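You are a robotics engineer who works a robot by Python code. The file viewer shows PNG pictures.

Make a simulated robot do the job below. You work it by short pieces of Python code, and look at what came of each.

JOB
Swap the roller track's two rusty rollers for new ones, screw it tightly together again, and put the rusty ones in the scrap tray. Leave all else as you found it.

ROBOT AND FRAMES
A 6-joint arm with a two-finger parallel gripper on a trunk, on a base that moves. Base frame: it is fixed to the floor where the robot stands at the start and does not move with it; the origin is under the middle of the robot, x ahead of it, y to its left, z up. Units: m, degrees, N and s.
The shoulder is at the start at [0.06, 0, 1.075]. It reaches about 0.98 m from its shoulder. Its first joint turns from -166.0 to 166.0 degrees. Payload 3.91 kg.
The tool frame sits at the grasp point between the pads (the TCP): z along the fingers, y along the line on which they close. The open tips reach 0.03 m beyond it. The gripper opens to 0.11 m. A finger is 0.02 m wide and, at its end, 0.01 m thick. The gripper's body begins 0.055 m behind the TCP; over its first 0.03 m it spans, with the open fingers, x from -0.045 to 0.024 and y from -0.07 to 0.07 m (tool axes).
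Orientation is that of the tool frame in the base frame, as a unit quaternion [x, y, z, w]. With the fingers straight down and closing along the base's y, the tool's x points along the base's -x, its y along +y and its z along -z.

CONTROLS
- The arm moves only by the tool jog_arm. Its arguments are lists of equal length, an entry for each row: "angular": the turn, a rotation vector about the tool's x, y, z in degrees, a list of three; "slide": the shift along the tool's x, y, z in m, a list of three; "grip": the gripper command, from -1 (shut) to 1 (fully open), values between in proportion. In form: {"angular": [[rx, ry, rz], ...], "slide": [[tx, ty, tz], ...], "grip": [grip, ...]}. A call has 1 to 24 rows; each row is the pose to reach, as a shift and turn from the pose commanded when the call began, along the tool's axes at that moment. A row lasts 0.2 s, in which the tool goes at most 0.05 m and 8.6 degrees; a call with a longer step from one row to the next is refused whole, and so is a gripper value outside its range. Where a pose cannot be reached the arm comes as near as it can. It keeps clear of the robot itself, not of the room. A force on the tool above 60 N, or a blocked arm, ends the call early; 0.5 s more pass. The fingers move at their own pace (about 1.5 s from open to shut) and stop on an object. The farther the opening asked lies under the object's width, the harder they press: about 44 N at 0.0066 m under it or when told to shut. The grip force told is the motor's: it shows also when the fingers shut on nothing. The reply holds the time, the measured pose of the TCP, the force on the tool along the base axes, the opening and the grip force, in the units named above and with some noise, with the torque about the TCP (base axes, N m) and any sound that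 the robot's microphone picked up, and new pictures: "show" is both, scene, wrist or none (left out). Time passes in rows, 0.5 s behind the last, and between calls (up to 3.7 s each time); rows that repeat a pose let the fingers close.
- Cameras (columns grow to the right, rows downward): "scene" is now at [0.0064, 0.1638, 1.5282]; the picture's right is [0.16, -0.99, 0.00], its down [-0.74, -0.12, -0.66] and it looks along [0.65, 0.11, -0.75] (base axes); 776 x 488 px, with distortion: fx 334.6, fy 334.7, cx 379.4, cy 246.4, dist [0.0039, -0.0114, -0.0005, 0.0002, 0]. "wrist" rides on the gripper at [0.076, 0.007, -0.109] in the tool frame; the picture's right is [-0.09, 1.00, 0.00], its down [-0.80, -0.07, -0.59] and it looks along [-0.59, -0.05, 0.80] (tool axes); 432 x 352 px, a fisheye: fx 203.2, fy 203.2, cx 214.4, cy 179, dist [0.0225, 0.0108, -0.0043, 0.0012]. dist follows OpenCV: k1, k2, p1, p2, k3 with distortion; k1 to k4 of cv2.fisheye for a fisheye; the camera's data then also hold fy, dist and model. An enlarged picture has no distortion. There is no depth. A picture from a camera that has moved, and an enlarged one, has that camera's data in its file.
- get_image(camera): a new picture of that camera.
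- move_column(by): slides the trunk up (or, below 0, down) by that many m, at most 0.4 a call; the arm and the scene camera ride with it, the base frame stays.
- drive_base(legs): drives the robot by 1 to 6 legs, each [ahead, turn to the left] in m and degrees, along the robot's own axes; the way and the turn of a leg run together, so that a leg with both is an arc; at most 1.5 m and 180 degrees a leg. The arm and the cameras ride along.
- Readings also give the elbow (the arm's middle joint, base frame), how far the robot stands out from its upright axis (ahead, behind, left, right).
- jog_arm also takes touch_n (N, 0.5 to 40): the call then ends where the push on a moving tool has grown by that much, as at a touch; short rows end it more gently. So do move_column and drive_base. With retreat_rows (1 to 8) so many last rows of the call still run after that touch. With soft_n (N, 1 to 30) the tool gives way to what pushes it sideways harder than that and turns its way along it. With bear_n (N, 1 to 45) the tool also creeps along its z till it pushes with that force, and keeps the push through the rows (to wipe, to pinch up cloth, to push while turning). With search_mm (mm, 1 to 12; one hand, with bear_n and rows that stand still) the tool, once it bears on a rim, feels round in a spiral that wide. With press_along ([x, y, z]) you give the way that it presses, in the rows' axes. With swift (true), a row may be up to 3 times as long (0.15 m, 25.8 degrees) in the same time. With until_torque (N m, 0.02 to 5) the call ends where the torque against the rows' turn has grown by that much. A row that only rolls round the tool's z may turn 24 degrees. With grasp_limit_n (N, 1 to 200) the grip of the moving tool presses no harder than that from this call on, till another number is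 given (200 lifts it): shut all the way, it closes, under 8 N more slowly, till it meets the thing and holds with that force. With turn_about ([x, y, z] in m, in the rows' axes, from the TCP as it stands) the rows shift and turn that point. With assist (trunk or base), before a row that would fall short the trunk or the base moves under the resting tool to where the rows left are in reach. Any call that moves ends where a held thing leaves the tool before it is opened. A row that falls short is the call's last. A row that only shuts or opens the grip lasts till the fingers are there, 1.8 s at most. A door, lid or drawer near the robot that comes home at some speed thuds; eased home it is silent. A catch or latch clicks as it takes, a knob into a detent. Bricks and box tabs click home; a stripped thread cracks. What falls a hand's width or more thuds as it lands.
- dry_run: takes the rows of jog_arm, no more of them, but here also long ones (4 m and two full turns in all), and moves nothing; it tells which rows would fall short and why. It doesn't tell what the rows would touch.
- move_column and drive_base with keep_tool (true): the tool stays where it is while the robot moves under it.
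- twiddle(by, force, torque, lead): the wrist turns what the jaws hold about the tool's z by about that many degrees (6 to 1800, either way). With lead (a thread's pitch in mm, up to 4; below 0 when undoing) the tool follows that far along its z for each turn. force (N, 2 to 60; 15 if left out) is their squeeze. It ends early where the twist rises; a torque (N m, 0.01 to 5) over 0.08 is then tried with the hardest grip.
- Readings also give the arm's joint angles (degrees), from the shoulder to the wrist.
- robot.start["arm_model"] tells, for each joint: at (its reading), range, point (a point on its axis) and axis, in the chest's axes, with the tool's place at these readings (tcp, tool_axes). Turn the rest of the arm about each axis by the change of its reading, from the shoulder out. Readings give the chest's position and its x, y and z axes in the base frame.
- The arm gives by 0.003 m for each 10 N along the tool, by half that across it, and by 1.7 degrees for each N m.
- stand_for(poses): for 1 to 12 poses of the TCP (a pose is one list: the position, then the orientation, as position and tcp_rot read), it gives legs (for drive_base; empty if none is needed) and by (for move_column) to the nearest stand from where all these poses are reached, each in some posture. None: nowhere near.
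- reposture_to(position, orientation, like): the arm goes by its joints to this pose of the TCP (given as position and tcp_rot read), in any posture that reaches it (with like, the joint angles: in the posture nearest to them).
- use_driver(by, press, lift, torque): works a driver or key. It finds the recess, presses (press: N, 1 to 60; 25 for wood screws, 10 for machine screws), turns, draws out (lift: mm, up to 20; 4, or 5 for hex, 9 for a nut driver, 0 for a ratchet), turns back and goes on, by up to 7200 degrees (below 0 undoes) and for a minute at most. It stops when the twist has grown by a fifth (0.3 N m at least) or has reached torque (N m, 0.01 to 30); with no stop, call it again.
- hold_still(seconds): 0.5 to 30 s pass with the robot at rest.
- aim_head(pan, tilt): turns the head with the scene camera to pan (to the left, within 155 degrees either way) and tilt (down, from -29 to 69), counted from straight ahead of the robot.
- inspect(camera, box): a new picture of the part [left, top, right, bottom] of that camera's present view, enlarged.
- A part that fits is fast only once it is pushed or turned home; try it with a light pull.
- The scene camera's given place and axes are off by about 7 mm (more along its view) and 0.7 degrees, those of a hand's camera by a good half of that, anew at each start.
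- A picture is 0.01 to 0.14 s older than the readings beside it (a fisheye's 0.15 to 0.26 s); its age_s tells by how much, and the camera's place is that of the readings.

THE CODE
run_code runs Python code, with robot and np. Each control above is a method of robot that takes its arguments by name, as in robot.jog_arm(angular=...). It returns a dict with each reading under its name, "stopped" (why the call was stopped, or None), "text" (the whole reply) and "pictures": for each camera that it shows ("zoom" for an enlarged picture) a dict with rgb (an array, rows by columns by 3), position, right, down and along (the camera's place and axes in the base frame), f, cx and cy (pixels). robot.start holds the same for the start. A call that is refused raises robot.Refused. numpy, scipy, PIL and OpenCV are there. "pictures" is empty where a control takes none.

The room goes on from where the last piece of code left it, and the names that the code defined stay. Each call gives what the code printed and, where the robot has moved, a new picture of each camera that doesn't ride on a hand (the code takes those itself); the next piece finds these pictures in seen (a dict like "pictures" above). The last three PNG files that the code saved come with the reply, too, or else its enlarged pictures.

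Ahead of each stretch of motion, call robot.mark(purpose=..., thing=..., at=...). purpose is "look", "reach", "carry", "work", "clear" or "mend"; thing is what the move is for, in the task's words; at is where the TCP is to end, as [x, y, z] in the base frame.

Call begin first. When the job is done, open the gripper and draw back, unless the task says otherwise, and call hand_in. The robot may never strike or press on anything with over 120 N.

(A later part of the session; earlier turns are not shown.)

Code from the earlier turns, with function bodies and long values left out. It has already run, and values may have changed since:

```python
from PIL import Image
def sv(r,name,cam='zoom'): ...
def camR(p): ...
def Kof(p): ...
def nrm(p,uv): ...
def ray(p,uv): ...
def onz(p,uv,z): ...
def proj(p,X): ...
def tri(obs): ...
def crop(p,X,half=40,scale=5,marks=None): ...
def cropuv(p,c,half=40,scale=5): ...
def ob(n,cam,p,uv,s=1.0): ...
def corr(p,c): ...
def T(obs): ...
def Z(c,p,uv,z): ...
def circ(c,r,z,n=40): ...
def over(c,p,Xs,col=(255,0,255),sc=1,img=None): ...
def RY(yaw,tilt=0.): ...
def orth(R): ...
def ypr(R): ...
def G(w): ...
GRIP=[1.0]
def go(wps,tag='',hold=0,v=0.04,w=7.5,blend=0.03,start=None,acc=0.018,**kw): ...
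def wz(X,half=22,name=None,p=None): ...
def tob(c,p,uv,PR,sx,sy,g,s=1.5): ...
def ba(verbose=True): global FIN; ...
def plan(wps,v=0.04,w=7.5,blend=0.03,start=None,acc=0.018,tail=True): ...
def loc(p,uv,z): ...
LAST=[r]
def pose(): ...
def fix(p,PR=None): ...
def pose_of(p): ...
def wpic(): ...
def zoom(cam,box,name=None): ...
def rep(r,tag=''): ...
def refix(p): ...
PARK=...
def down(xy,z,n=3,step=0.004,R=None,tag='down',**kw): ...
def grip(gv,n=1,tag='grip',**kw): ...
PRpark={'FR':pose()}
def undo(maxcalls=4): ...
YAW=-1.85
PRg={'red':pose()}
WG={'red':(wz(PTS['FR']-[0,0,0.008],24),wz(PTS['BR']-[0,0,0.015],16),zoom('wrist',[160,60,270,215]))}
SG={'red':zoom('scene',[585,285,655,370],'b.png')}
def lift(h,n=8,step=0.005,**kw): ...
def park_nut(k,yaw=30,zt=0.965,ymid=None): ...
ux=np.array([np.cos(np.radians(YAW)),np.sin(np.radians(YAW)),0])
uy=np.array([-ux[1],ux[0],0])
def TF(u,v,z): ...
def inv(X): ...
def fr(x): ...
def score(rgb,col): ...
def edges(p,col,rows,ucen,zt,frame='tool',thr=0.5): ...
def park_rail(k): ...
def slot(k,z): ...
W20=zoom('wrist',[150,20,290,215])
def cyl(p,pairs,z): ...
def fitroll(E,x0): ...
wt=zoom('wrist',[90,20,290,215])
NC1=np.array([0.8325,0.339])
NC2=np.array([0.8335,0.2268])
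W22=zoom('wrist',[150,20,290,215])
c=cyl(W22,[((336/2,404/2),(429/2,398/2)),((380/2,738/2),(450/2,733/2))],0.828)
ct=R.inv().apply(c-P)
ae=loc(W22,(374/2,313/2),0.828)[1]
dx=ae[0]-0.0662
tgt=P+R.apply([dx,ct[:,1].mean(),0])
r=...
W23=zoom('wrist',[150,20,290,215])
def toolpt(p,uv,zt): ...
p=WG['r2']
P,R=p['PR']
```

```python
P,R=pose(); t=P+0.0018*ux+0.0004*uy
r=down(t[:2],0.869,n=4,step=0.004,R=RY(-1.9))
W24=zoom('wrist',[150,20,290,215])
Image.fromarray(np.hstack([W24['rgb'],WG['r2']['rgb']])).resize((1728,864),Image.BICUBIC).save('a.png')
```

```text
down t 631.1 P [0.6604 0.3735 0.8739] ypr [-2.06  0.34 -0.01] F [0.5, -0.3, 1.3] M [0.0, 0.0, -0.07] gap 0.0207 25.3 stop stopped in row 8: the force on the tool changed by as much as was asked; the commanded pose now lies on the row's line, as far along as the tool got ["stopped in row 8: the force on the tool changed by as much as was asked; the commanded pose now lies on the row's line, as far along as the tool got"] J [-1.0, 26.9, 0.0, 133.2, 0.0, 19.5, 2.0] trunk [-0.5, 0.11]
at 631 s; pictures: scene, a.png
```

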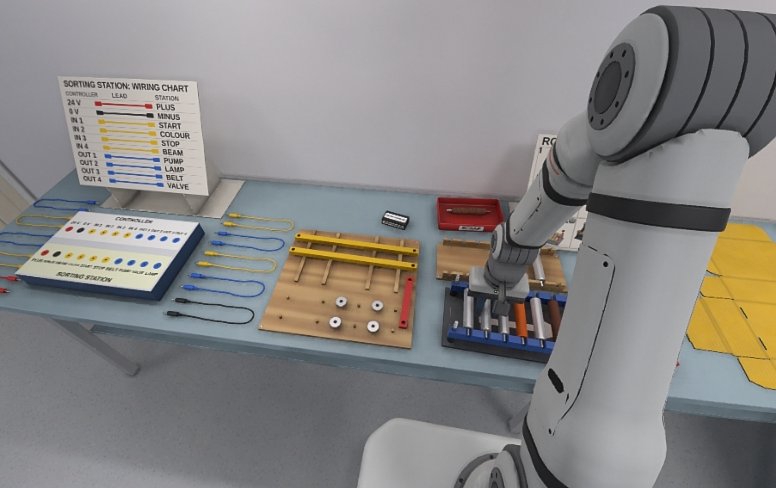

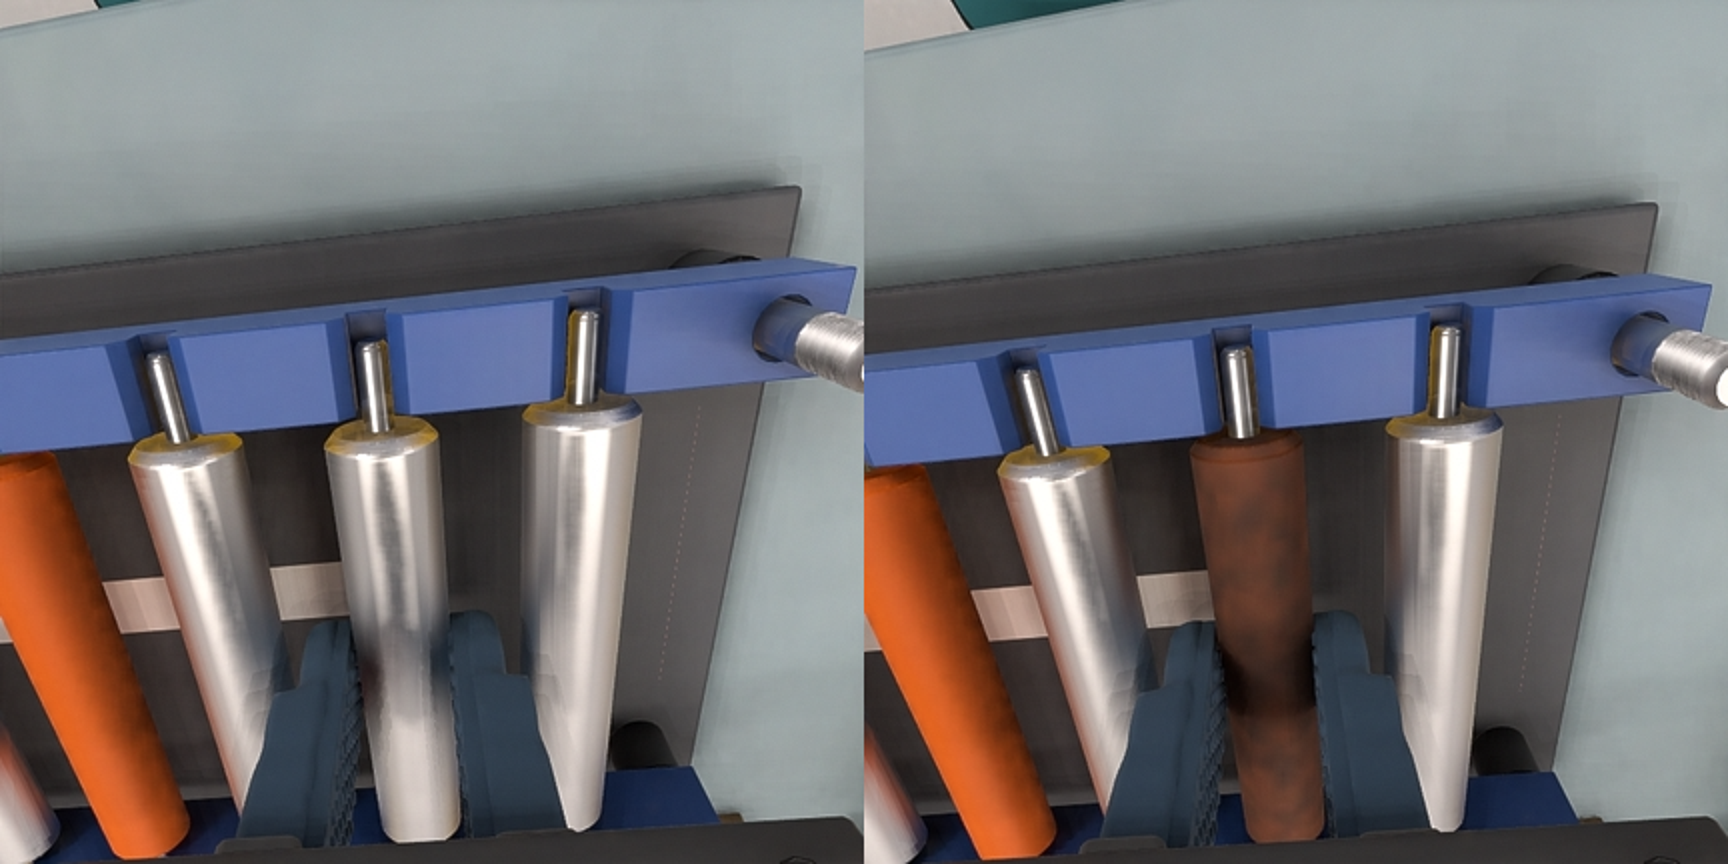

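```python
robot.mark(purpose='clear',thing='new roller',at=slot(2,0.91).tolist())
r=robot.jog_arm(slide=[[0.0012,0,0],[0.0012,0,0]],angular=[[0,0,0]]*2,grip=[-1,G(0.028)]); GRIP[0]=G(0.028); rep(r,'open')
w=zoom('wrist',[150,20,290,215]); P,R=pose()
robot.mark(purpose='reach',thing='rusty roller (sixth place)',at=slot(6,0.874).tolist())
r=go([(P+[0,0,0.02],None,None),(P+[0,0,0.048],None,None),(slot(6,0.922),RY(YAW),None),(slot(6,0.903),None,None)],'to roller 6',v=0.04,blend=0.02)
W25=zoom('wrist',[150,20,290,215])
Image.fromarray(np.hstack([W25['rgb'],w['rgb']])).resize((1728,864),Image.BICUBIC).save('a.png')
```

```text
open t 631.9 P [0.6594 0.3733 0.8753] ypr [-2.06  0.23  0.22] F [0.2, -0.6, 1.1] M [0.01, -0.03, 0.0] gap 0.0276 0.0 stop None [] J [-0.8, 26.9, 0.0, 133.4, 0.7, 19.4, 1.2] trunk [-0.5, 0.11]
to roller 6(9) t 634.0 P [0.6558 0.2215 0.9031] ypr [-2.06 -0.11  0.  ] F [0.8, 0.1, 0.1] M [0.0, -0.01, -0.03] gap 0.0276 0.0 stop None [] J [21.2, 25.1, 0.0, 128.3, -0.1, 26.7, -20.1] trunk [-0.5, 0.11]
at 634 s; pictures: scene, a.png
```

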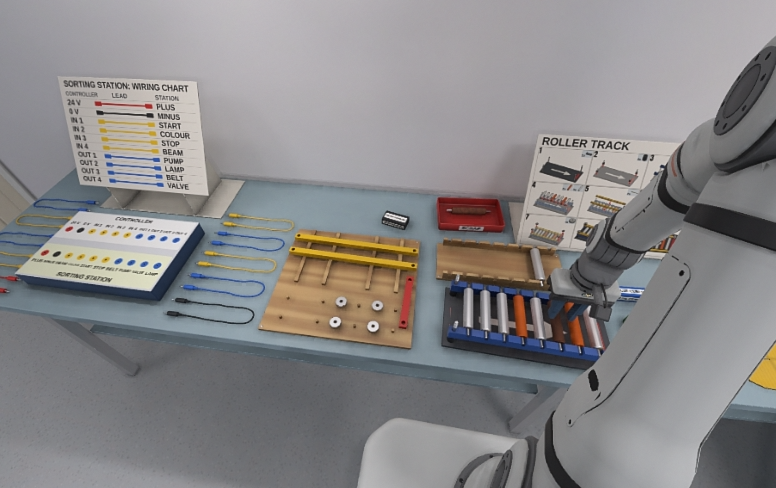

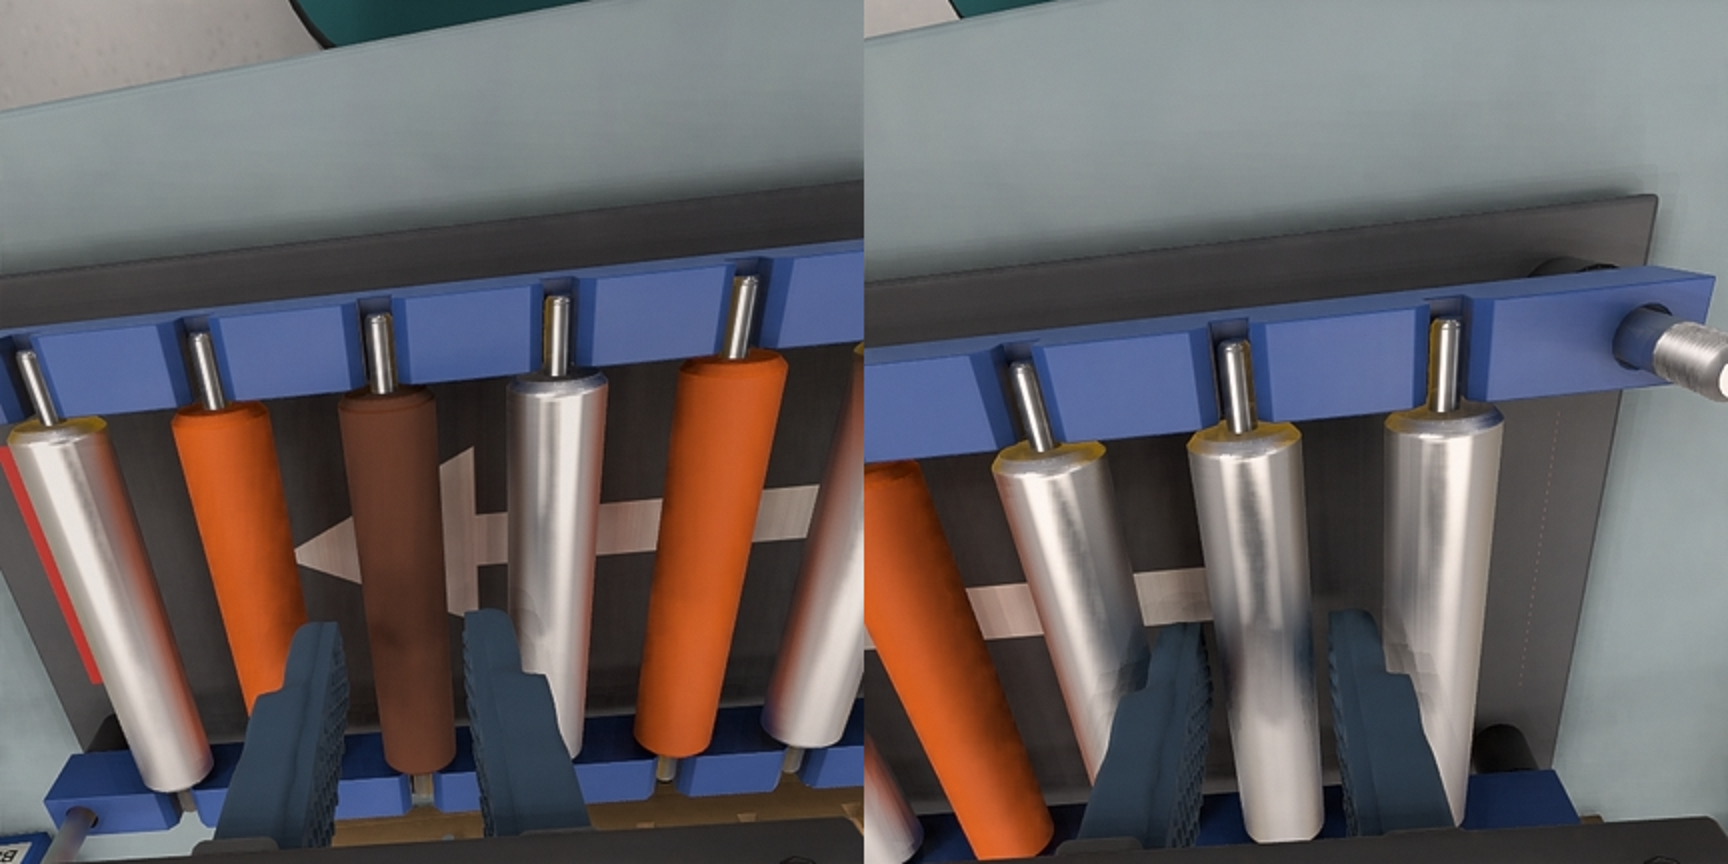

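```python
c=cyl(W25,[((338/2,412/2),(436/2,406/2)),((384/2,758/2),(456/2,753/2))],0.851); P,R=pose(); ct=R.inv().apply(c-P); print('tool',ct)
ae=loc(W25,(377/2,314/2),0.851)[1]; print('axle end',ae)
tgt=P+R.apply([ae[0]-0.0662,ct[:,1].mean(),0]); tgt[2]=0.8748
r=go([(tgt,RY(YAW),None)],'at roller 6',acc=0.012,touch_n=10); assert not r['stopped']
grip(-1,grasp_limit_n=30); assert 0.019<LAST[0]['finger_gap']<0.023
PRg['r6']=pose(); WG['r6']=zoom('wrist',[150,20,290,215])
robot.mark(purpose='carry',thing='rusty roller',at=[0.993,0.394,0.84])
P,R=pose()
wp=[(P+[0,0,0.02],None,None),(P+[0,0,0.07],None,None),([0.83,0.33,0.955],RY(-50,2),None),([0.988,0.394,0.92],RY(-85,3),None),([0.993,0.394,0.856],None,None)]
r=go(wp,'to tray',v=0.045,w=8)
W26=zoom('wrist',[90,20,290,215]); Image.fromarray(W26['rgb']).resize((864,864),Image.BICUBIC).save('a.png')
zoom('scene',[420,150,520,245],'b.png');
```

```text
tool [[ 0.0489  0.0005  0.0522]
 [-0.0493  0.0007  0.052 ]]
axle end [0.0671 0.0002 0.0522]
at roller 6(4) t 635.5 P [0.6548 0.2225 0.8757] ypr [-1.6  -0.11  0.  ] F [1.5, -0.4, 0.3] M [-0.03, -0.01, -0.01] gap 0.0276 0.0 stop None [] J [21.1, 28.7, 0.0, 129.0, -0.2, 22.4, -20.5] trunk [-0.5, 0.11]
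grip t 636.3 P [0.6543 0.2215 0.8744] ypr [-1.72 -0.12 -0.11] F [-0.5, -1.0, 0.4] M [0.02, -0.02, 0.01] gap 0.0209 27.4 stop None ['mean force: [-0.31, -0.88, 0.38]'] J [21.1, 28.8, 0.0, 128.8, -0.3, 22.5, -20.3] trunk [-0.5, 0.11]
to tray(17) t 640.2 P [0.9931 0.3952 0.8589] ypr [-84.97   3.24   0.14] F [0.0, 0.1, -1.0] M [0.0, 0.0, 0.0] gap 0.0209 27.1 stop None [] J [-2.8, 61.0, 0.0, 62.4, -0.1, 53.3, 86.8] trunk [-0.5, 0.11]
at 640 s; pictures: scene, a.png, b.png
```

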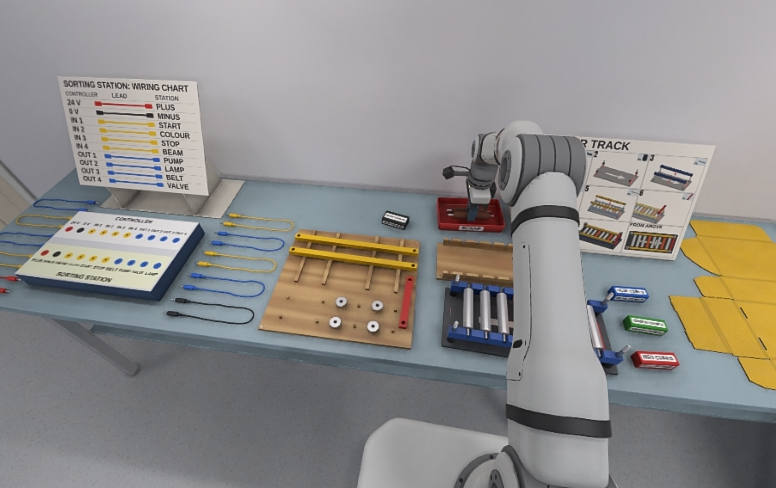

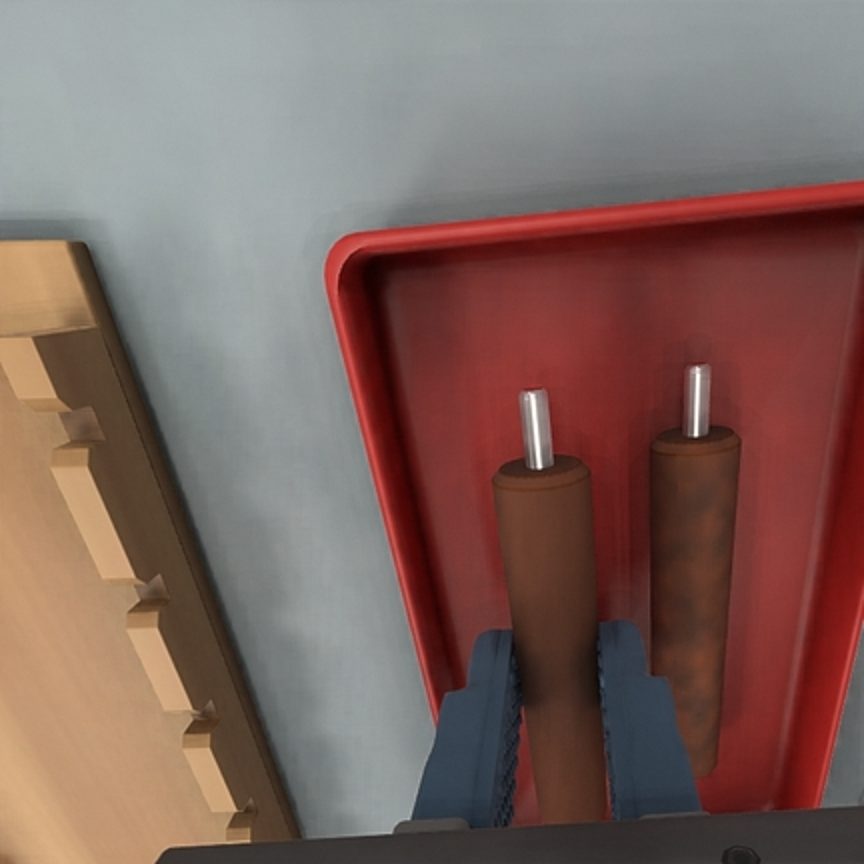

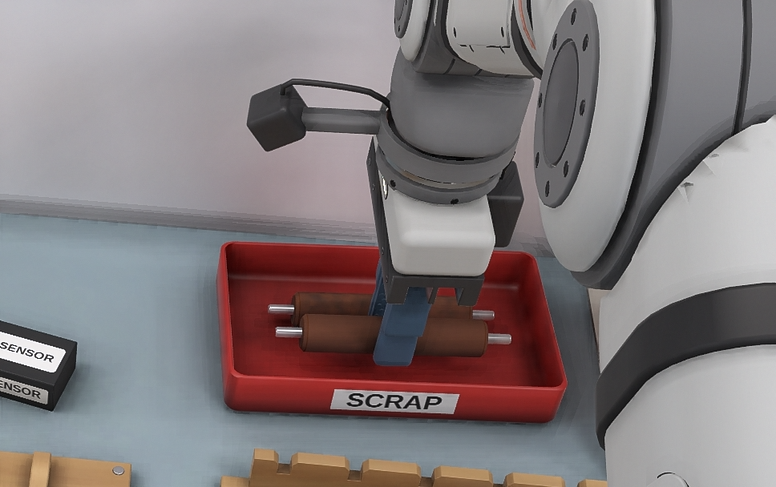

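```python
wall=[loc(W26,uv,0.83) for uv in [(340/2,290/2),(440/2,660/2)]]; oth=cyl(W26,[((651/2,450/2),(741/2,445/2)),((653/2,660/2),(726/2,655/2))],0.8165)
print([w[0] for w in wall],oth)
P,R=pose(); fy=0.395
xw=np.interp(fy,[wall[1][0][1],wall[0][0][1]],[wall[1][0][0],wall[0][0][0]]); xo=np.interp(fy,oth[::-1,1],oth[::-1,0])-0.011; print(xw,xo)
xc=(xw+xo)/2-0.0235*np.sin(np.radians(3.2))+0.001; print(xc)
r=down([float(np.clip(xc,0.989,0.996)),0.395],0.828,n=4,step=0.003); assert r['stopped']
robot.mark(purpose='clear',thing='rusty roller',at=[0.99,0.395,0.9])
grip(G(0.028)); P,R=pose()
wt=zoom('wrist',[90,20,290,215])
robot.mark(purpose='reach',thing='new roller',at=[*NC2,0.852])
r=go([(P+[-0.002,0,0.05],None,None),([0.95,0.385,0.93],RY(-70,2),None),([0.84,0.29,0.925],RY(-20),G(0.032)),([*NC2,0.915],RY(0.3),None),([*NC2,0.887],None,None)],'to new 2',v=0.045,w=8)
W27=zoom('wrist',[150,20,290,215])
Image.fromarray(np.hstack([W27['rgb'],wt['rgb']])).resize((1728,864),Image.BICUBIC).save('a.png')
```

```text
[array([0.9536, 0.4763, 0.83  ]), array([0.9634, 0.3958, 0.83  ])] [[1.0283 0.4448 0.8165]
 [1.0343 0.3865 0.8165]]
0.9633885302077536 1.0224434064742411
0.992604162973658
down t 642.3 P [0.9921 0.3955 0.8414] ypr [-84.97   3.31   0.23] F [-0.1, -0.5, 1.1] M [0.09, -0.02, -0.01] gap 0.0209 27.3 stop stopped in row 8: the force on the tool changed by as much as was asked; the commanded pose now lies on the row's line, as far along as the tool got ["stopped in row 8: the force on the tool changed by as much as was asked; the commanded pose now lies on the row's line, as far along as the tool got"] J [-2.8, 62.6, 0.0, 62.2, 0.1, 51.9, 86.6] trunk [-0.5, 0.11]
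grip t 642.9 P [0.9924 0.3942 0.8399] ypr [-84.97   3.31   0.23] F [-0.4, -0.9, 0.3] M [-0.02, -0.01, -0.02] gap 0.0277 0.1 stop None ['mean force: [0.31, -0.13, 0.83]'] J [-2.8, 62.6, 0.0, 62.2, 0.2, 51.9, 86.6] trunk [-0.5, 0.11]
to new 2(16) t 646.6 P [0.8337 0.2278 0.888 ] ypr [ 0.11  0.   -0.11] F [-0.2, 0.0, -0.2] M [0.0, 0.0, 0.02] gap 0.0319 0.0 stop None [] J [13.8, 42.1, 0.0, 96.5, 0.0, 41.4, -15.1] trunk [-0.5, 0.11]
at 647 s; pictures: scene, a.png
```

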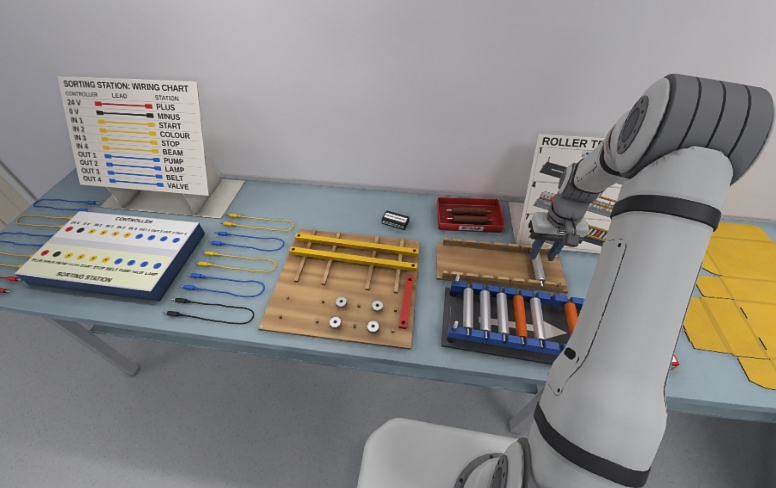

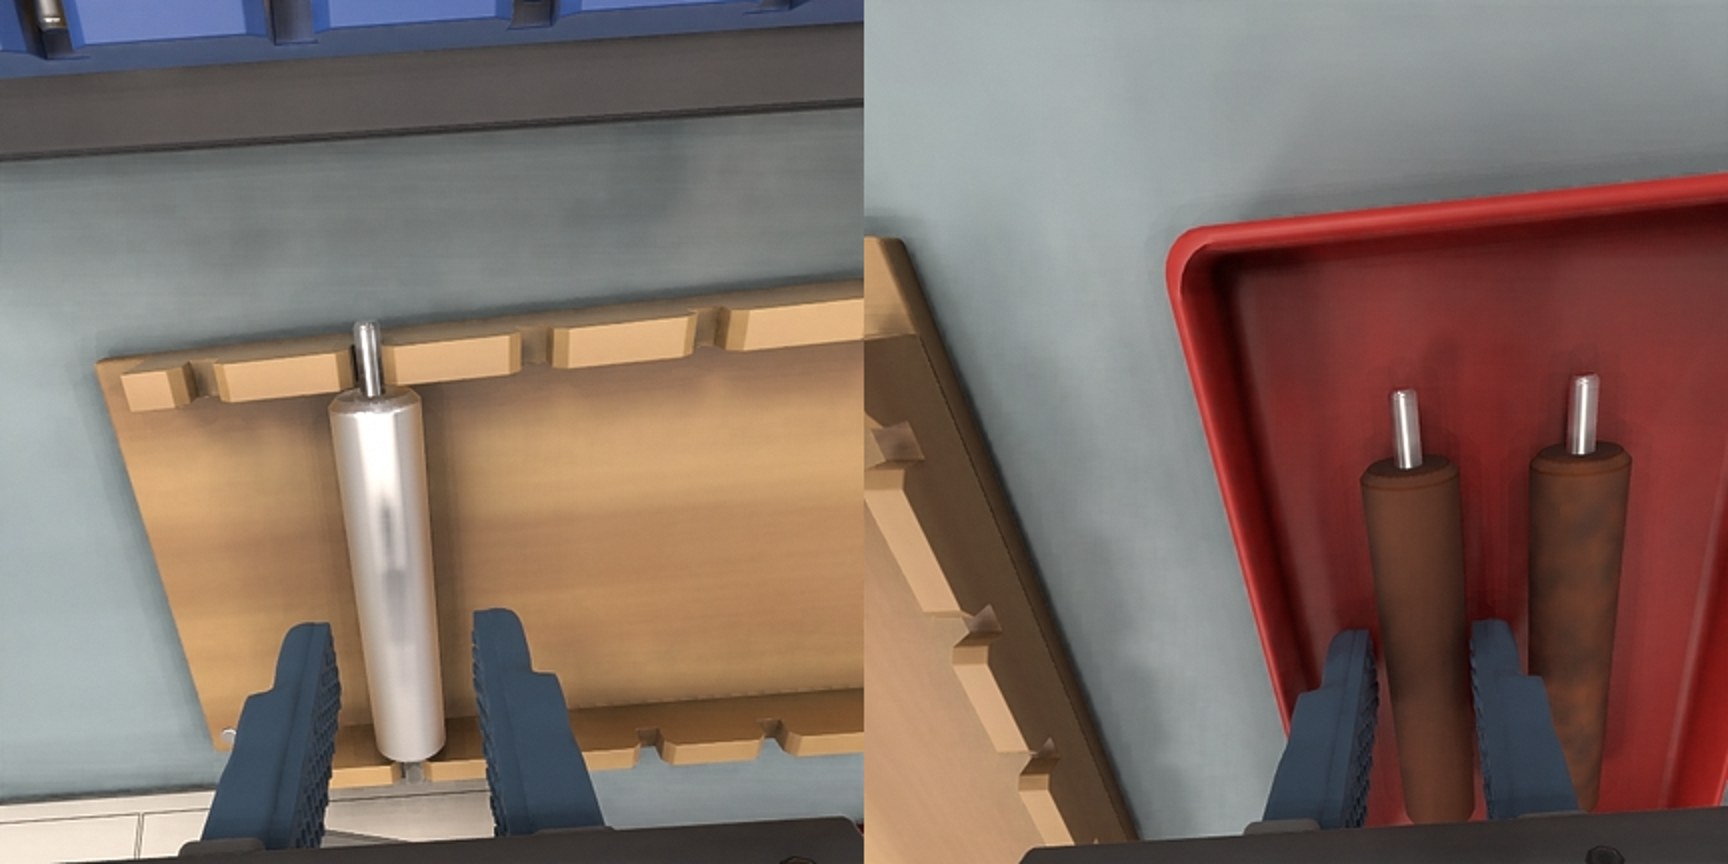

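```python
c=cyl(W27,[((329/2,412/2),(421/2,406/2)),((375/2,746/2),(445/2,741/2))],0.828); P,R=pose(); ct=R.inv().apply(c-P); print('tool',ct)
ae=loc(W27,(366/2,321/2),0.828)[1]; print('axle end',ae)
tgt=P+R.apply([ae[0]-0.0662,ct[:,1].mean(),0]); tgt[2]=0.8515; print(tgt)
r=go([(tgt,RY(0.3),None)],'at new 2',acc=0.012)
grip(-1,grasp_limit_n=30); assert 0.019<LAST[0]['finger_gap']<0.023
robot.mark(purpose='carry',thing='new roller',at=slot(6,0.8745).tolist())
P,R=pose()
r=go([(P+[0,0,0.02],None,None),(P+[-0.003,0,0.075],None,None),(slot(6,0.93)+[0.003,0,0],RY(YAW),None),(slot(6,0.897),None,None)],'to slot 6',v=0.04,blend=0.025)
W28=zoom('wrist',[150,20,290,215])
Image.fromarray(W28['rgb']).resize((864,864),Image.BICUBIC).save('a.png')
```

```text
tool [[ 0.0474 -0.0026  0.06  ]
 [-0.0506 -0.0023  0.06  ]]
axle end [ 0.0652 -0.0026  0.06  ]
[0.8347 0.2253 0.8515]
at new 2(5) t 647.8 P [0.834  0.2261 0.8516] ypr [ 0.11  0.   -0.11] F [0.1, -0.4, -0.5] M [-0.03, 0.01, 0.01] gap 0.0319 0.0 stop None [] J [14.0, 46.0, 0.0, 96.1, 0.0, 37.9, -15.3] trunk [-0.5, 0.11]
grip t 648.8 P [0.8344 0.226  0.8518] ypr [ 0.57 -0.11 -0.  ] F [0.0, 0.5, 0.2] M [0.0, -0.01, -0.02] gap 0.0206 28.0 stop None ['mean force: [0.09, -0.25, -0.09]'] J [14.0, 46.0, 0.0, 96.0, -0.1, 38.1, -15.6] trunk [-0.5, 0.11]
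to slot 6(11) t 651.3 P [0.6543 0.2197 0.8961] ypr [-1.72 -0.35 -0.11] F [0.3, -0.8, 0.0] M [0.03, 0.0, 0.01] gap 0.0206 28.5 stop None [] J [21.4, 25.7, 0.0, 128.6, -0.5, 25.9, -20.2] trunk [-0.5, 0.11]
at 651 s; pictures: scene, a.png
```

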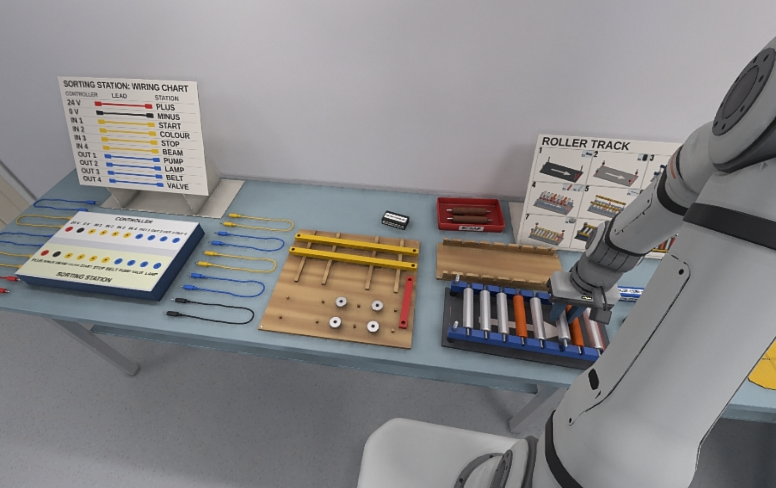

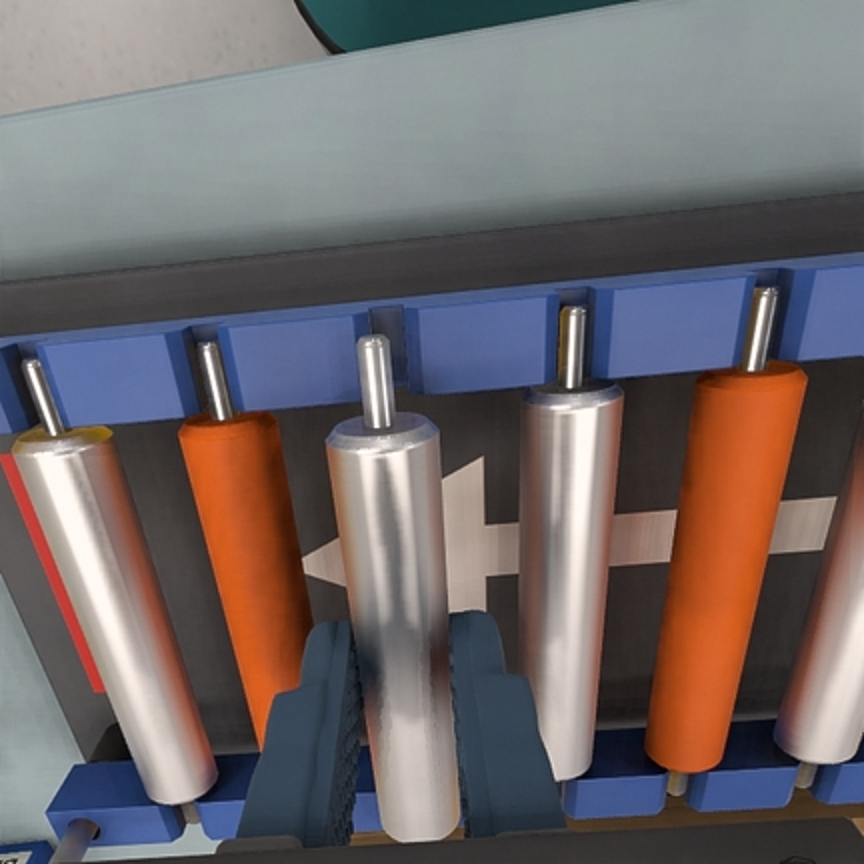

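```python
P,R=pose()
ax=inv(P+R.apply(toolpt(W28,(373/2,335/2),0.0238)))
nb=(inv(loc(W28,(575/2,306/2),0.851)[0])+inv(loc(W28,(207/2,342/2),0.851)[0]))/2
nt=inv(loc(W28,(388/2,330/2),0.849)[0]); print(ax,nb,nt,inv(P))
d=(nb-ax); t=P+0.8*d[0]*ux+d[1]*uy; print(d)
r=down(t[:2],0.869,n=4,step=0.004)
W29=zoom('wrist',[150,20,290,215])
Image.fromarray(np.hstack([W29['rgb'],WG['r6']['rgb']])).resize((1728,864),Image.BICUBIC).save('a.png')
```

```text
[-0.0677 -0.0583  0.8727] [-0.0665 -0.0561  0.851 ] [-0.0653 -0.0564  0.849 ] [-0.0003 -0.0585  0.8961]
[ 0.0011  0.0021 -0.0217]
down t 653.2 P [0.6569 0.2231 0.8775] ypr [-1.83 -0.12 -0.34] F [0.7, -3.9, -0.1] M [-0.09, 0.0, -0.04] gap 0.0206 28.1 stop stopped in row 7: the force on the tool changed by as much as was asked; the commanded pose now lies on the row's line, as far along as the tool got ["stopped in row 7: the force on the tool changed by as much as was asked; the commanded pose now lies on the row's line, as far along as the tool got"] J [20.9, 28.5, 0.0, 128.5, -0.8, 23.1, -19.3] trunk [-0.5, 0.11]
at 653 s; pictures: scene, a.png
```

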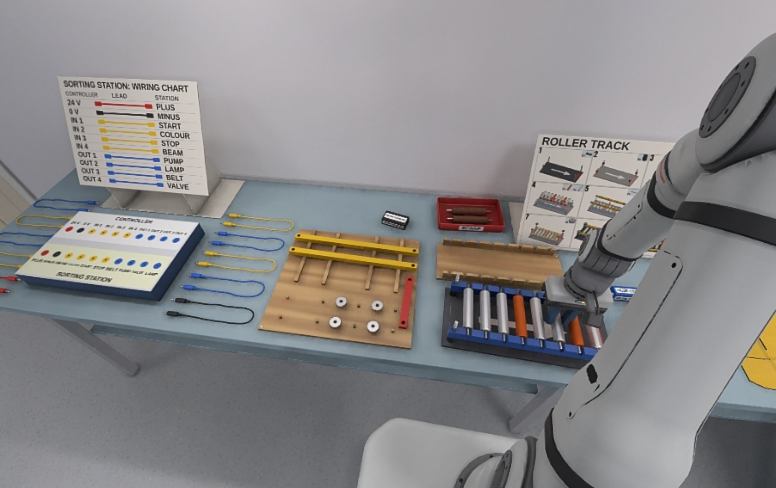

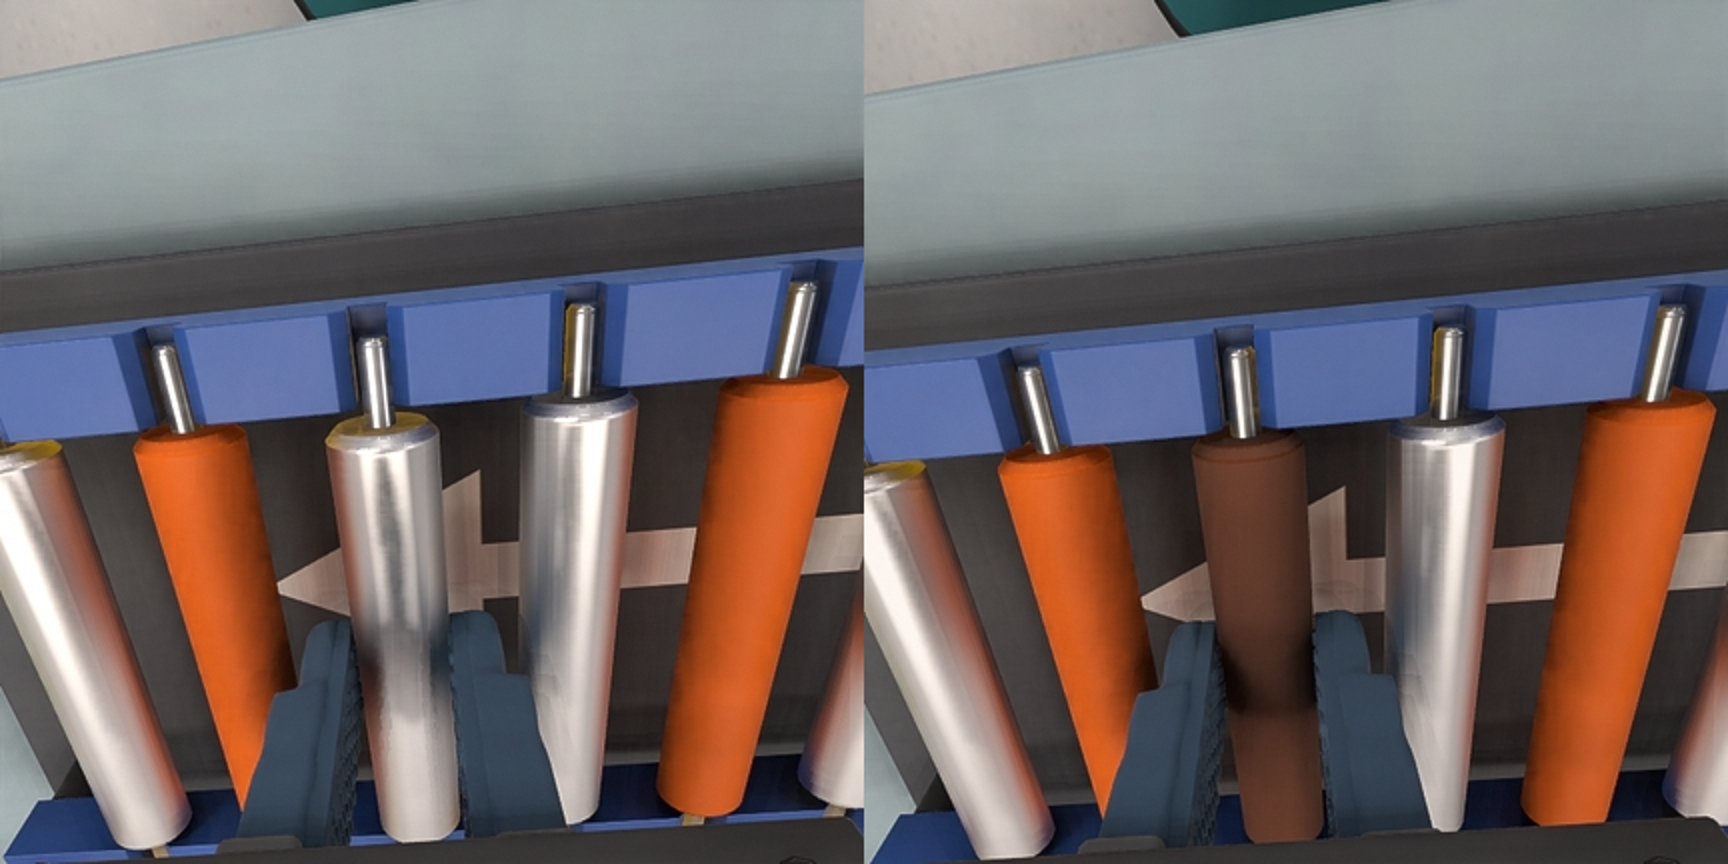

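```python
P,R=pose(); t=P-0.0013*ux-0.0011*uy
r=down(t[:2],0.870,n=5,step=0.002)
W29=zoom('wrist',[150,20,290,215])
Image.fromarray(np.hstack([W29['rgb'],WG['r6']['rgb']])).resize((1728,864),Image.BICUBIC).save('a.png')
```

```text
down t 654.5 P [0.6549 0.2229 0.8752] ypr [-1.83 -0.12 -0.11] F [-0.2, 0.1, 1.3] M [-0.03, -0.06, -0.04] gap 0.0206 28.1 stop stopped in row 4: the force on the tool changed by as much as was asked; the commanded pose now lies on the row's line, as far along as the tool got ["stopped in row 4: the force on the tool changed by as much as was asked; the commanded pose now lies on the row's line, as far along as the tool got"] J [21.1, 28.7, 0.0, 128.8, -0.5, 22.5, -19.9] trunk [-0.5, 0.11]
at 654 s; pictures: scene, a.png
```

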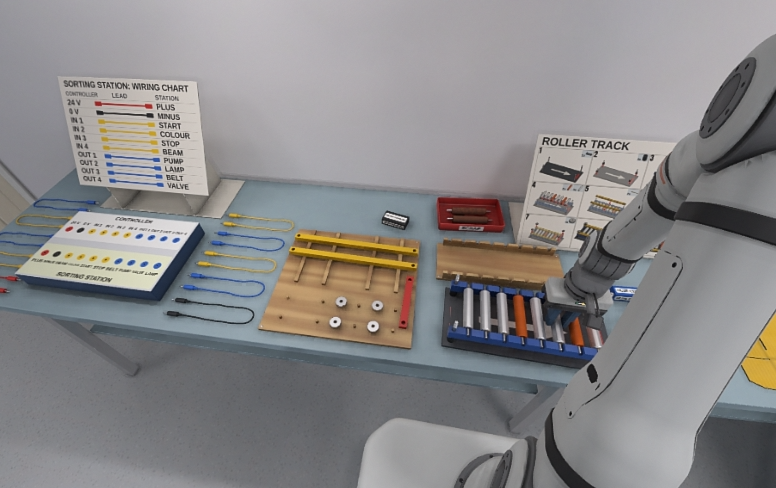

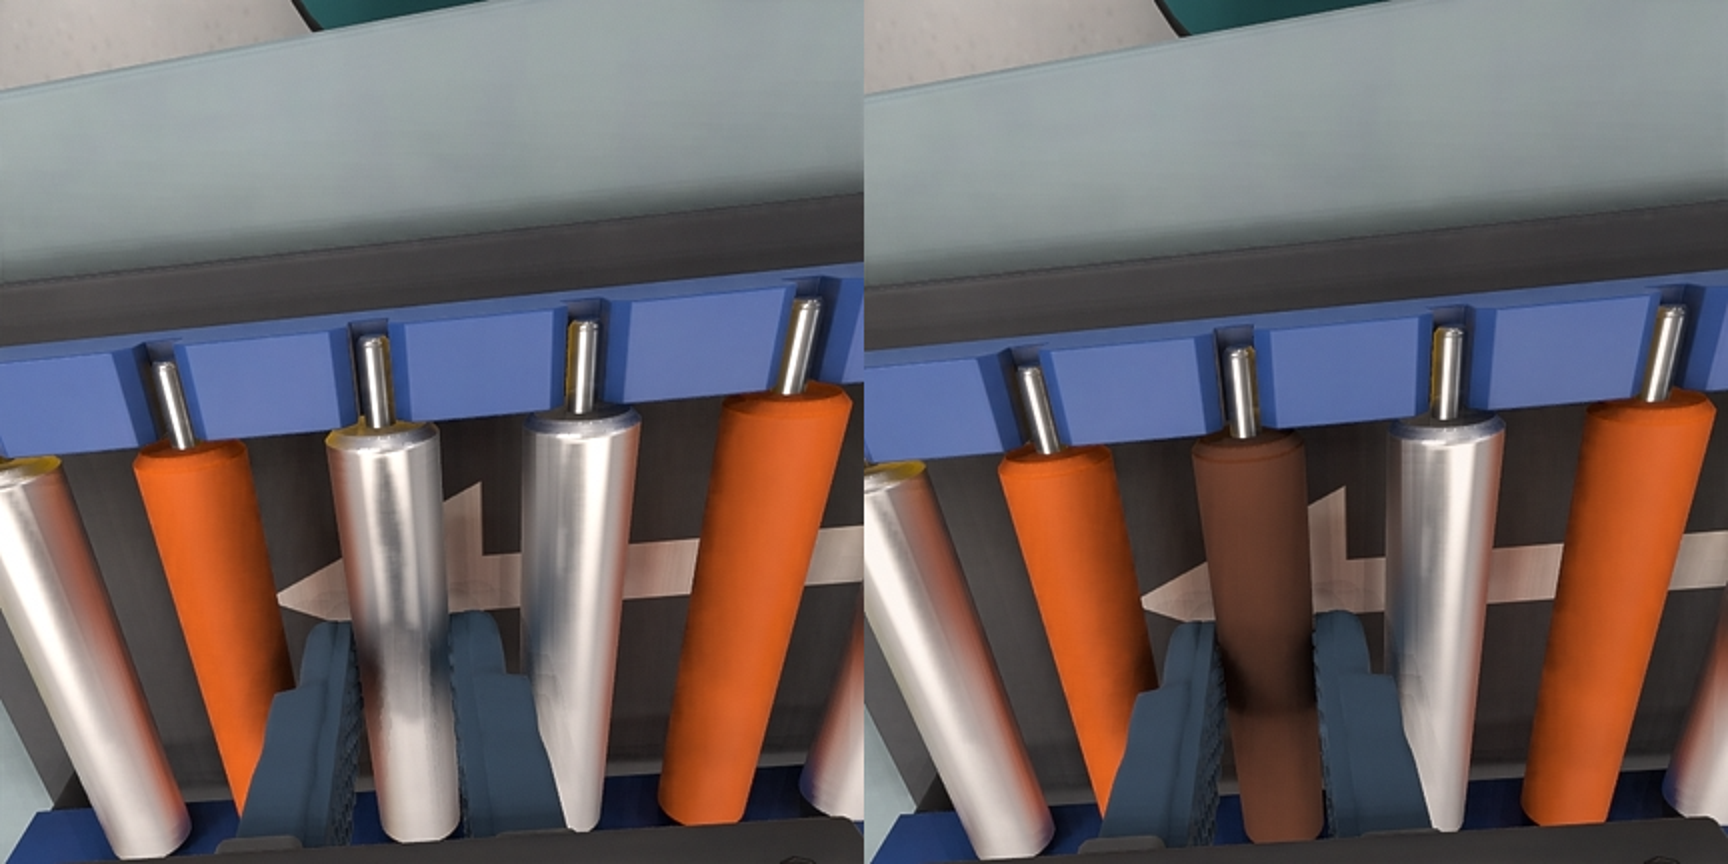

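```python
robot.mark(purpose='clear',thing='new roller',at=slot(6,0.91).tolist())
grip(G(0.028)); w=zoom('wrist',[150,20,290,215]); P,R=pose()
SB=zoom('scene',[280,220,430,280],'b.png')
OFF=0.0755
def railgrasp(k):
    Pp,Rp=PRpark[k]; return np.r_[PARK[k],0]+np.array([-OFF*uy[0],-OFF*uy[1],0])
q=railgrasp('yf'); print(q)
robot.mark(purpose='reach',thing='front yellow rail',at=[q[0],q[1],0.851])
r=go([(P+[0,0,0.02],None,None),(P+[0.002,0.003,0.07],None,None),([0.76,0.55,0.95],RY(75),None),([q[0],q[1],0.92],RY(88.2),None),([q[0],q[1],0.88],None,None)],'to front rail',v=0.045,w=8)
W30=zoom('wrist',[140,0,290,200])
k=edges(W30,'y',list(range(150,400,4)),lambda v:181+v*0.092,0.830)
Image.fromarray(np.hstack([W30['rgb'],w['rgb']])).resize((1728,864),Image.BICUBIC).save('a.png')
zoom('scene',[535,275,645,375],'c.png');
```

```text
grip t 655.0 P [0.655  0.2229 0.875 ] ypr [-1.83 -0.12 -0.11] F [-0.1, -0.8, -0.3] M [0.0, 0.02, 0.0] gap 0.0279 0.1 stop None ['mean force: [0.03, -0.16, 0.18]'] J [21.1, 28.7, 0.0, 128.8, -0.5, 22.5, -19.9] trunk [-0.5, 0.11]
[0.7876 0.6375 0.    ]
to front rail(18) t 659.0 P [0.7881 0.6363 0.8809] ypr [87.89 -0.08 -0.08] F [0.2, 0.0, 0.6] M [0.0, 0.0, -0.02] gap 0.0279 0.0 stop None [] J [-28.5, 42.8, 0.0, 96.5, 0.0, 40.7, -60.5] trunk [-0.5, 0.11]
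edges ang [-0.28 -0.44] y0 mm [-7.8   9.11] -> ang -0.36 mid 0.65 w 16.91 x range -0.039 0.083
at 659 s; pictures: scene, b.png, a.png, c.png
```

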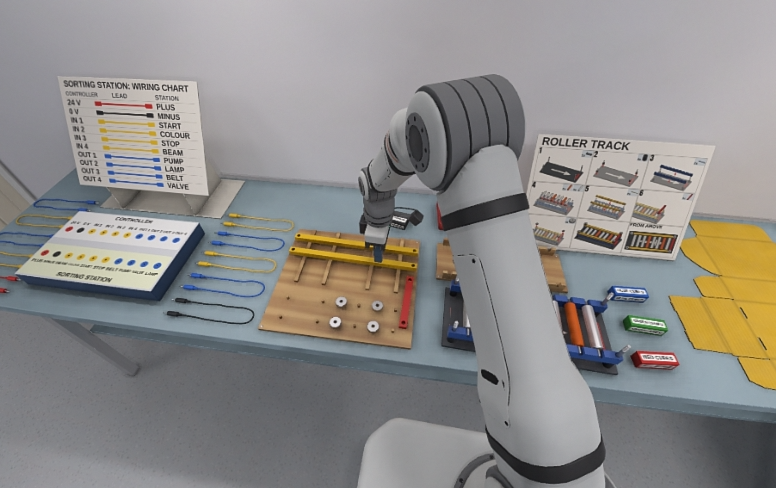

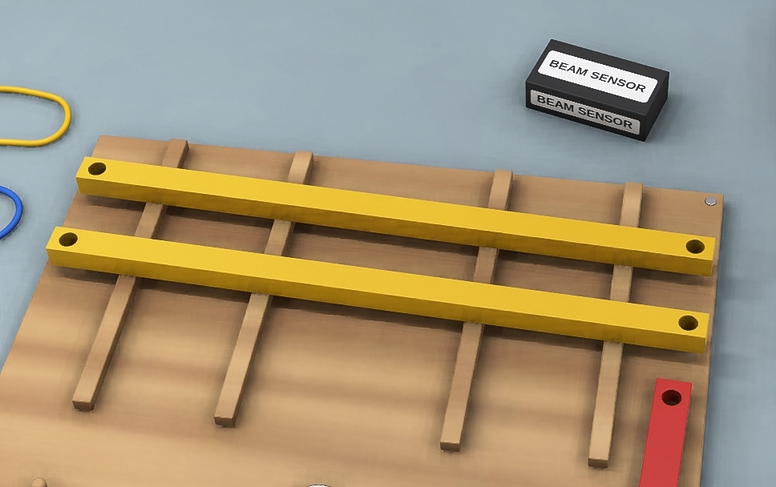

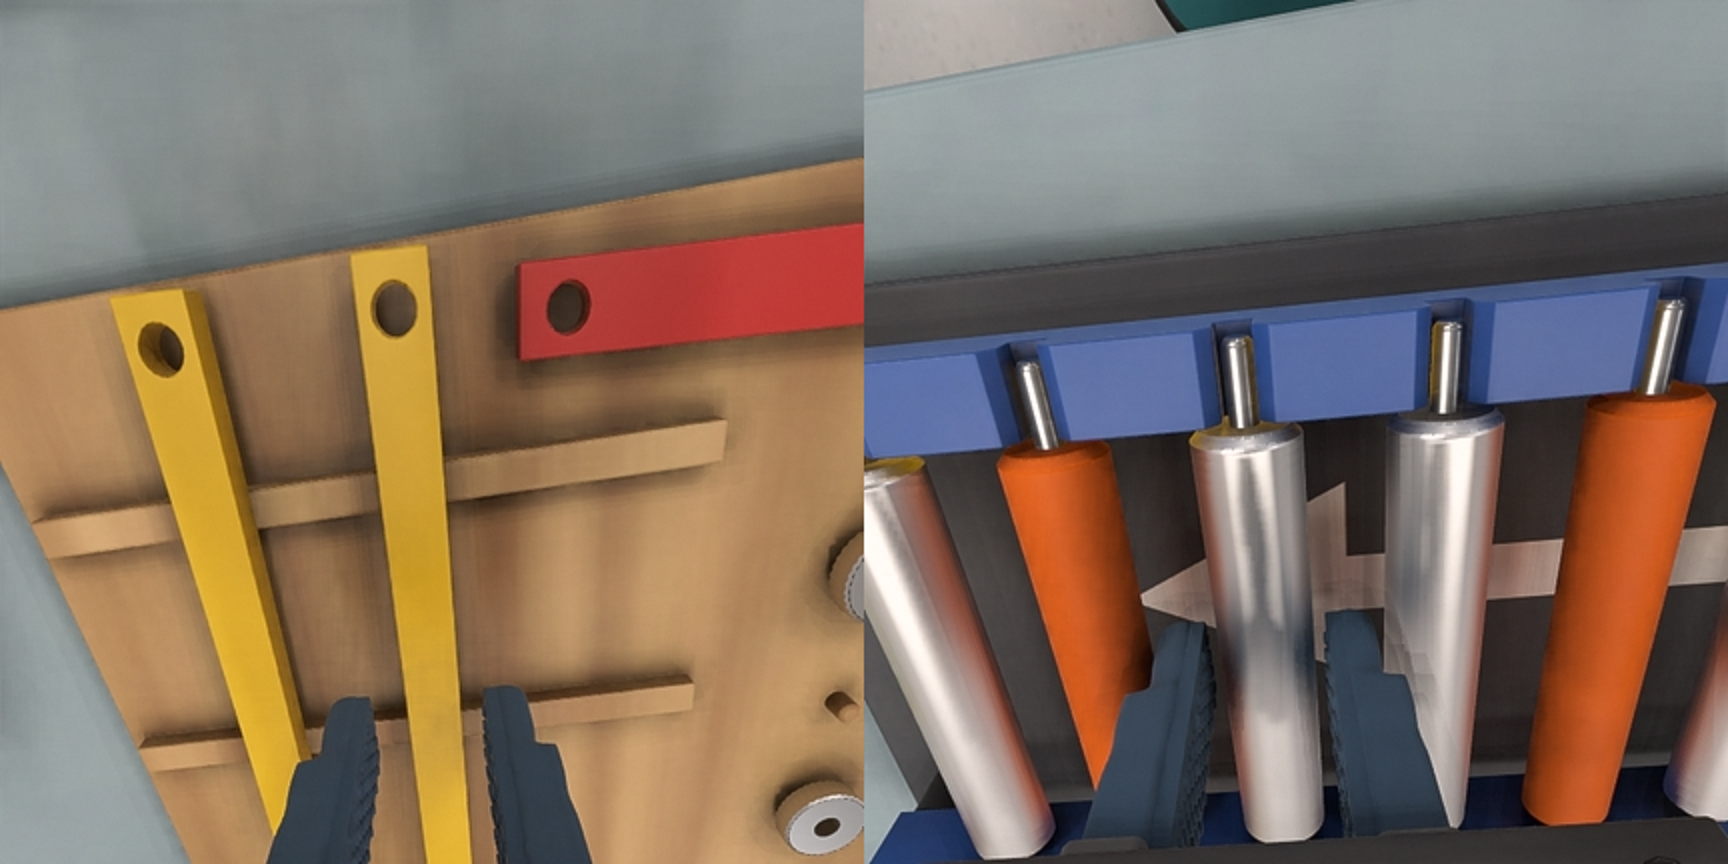

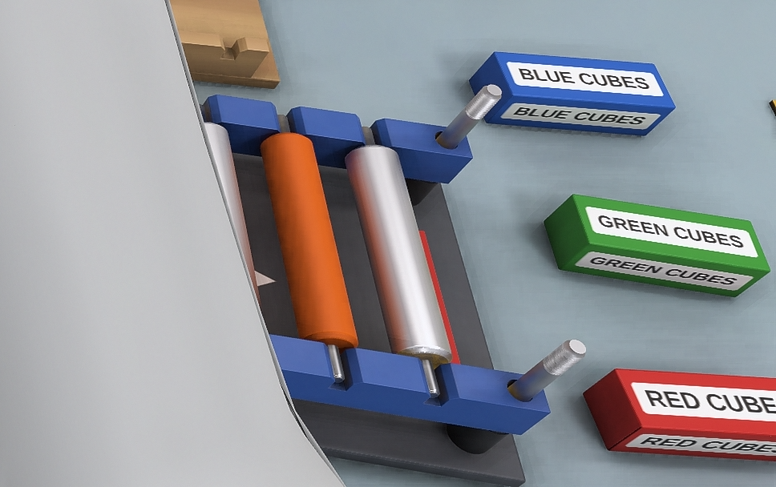

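```python
P,R=pose(); h=loc(W30,(394/2,307/2),0.8297); print(h)
tgt=P+R.apply([h[1][0]-0.0895,0.0004,0]); tgt[2]=0.8517
r=go([(tgt,RY(88.2),G(0.026))],'at front rail',acc=0.012)
grip(-1,grasp_limit_n=200); assert 0.014<LAST[0]['finger_gap']<0.017
robot.mark(purpose='carry',thing='front yellow rail',at=TF(-0.062,-OFF,0.892).tolist())
P,R=pose(); w0_=zoom('wrist',[140,0,290,200])
r=go([(P+[0,0,0.02],None,None),(P+[-0.01,-0.015,0.11],None,None),(TF(-0.06,-OFF+0.01,0.962),RY(88.15),None),(TF(-0.062,-OFF,0.938),None,None)],'to front studs',v=0.042,hold=1)
W31=zoom('wrist',[140,0,290,200]); W32=zoom('wrist',[185,25,225,65]); S31=zoom('scene',[430,300,490,345])
Image.fromarray(np.hstack([W31['rgb'],W32['rgb']])).resize((1728,864),Image.BICUBIC).save('a.png'); Image.fromarray(np.hstack([S31['rgb'],SG['yf_up']['rgb']])).save('b.png')
```

```text
(array([0.7845, 0.5486, 0.8297]), array([0.0877, 0.0003, 0.0513]))
at front rail(4) t 660.2 P [0.7878 0.6391 0.8514] ypr [88.06  0.32 -0.01] F [-0.3, -0.1, -0.2] M [-0.01, 0.03, 0.01] gap 0.0265 0.0 stop None [] J [-28.9, 45.8, 0.0, 96.6, -0.3, 37.4, -60.2] trunk [-0.5, 0.11]
grip t 661.0 P [0.788  0.6391 0.8512] ypr [88.06  0.32 -0.01] F [0.4, 0.2, -0.3] M [-0.03, -0.02, -0.03] gap 0.0151 44.0 stop None ['mean force: [-0.11, 0.26, 0.1]'] J [-28.9, 45.9, 0.0, 96.5, -0.3, 37.4, -60.2] trunk [-0.5, 0.11]
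to front studs(19) t 665.0 P [0.594  0.2029 0.9386] ypr [88.38 -0.08 -0.08] F [0.1, -0.2, -0.8] M [-0.06, -0.01, 0.02] gap 0.015 43.8 stop None [] J [27.7, 15.9, 0.0, 135.6, -0.2, 28.6, -117.0] trunk [-0.5, 0.11]
at 665 s; pictures: scene, a.png, b.png
```

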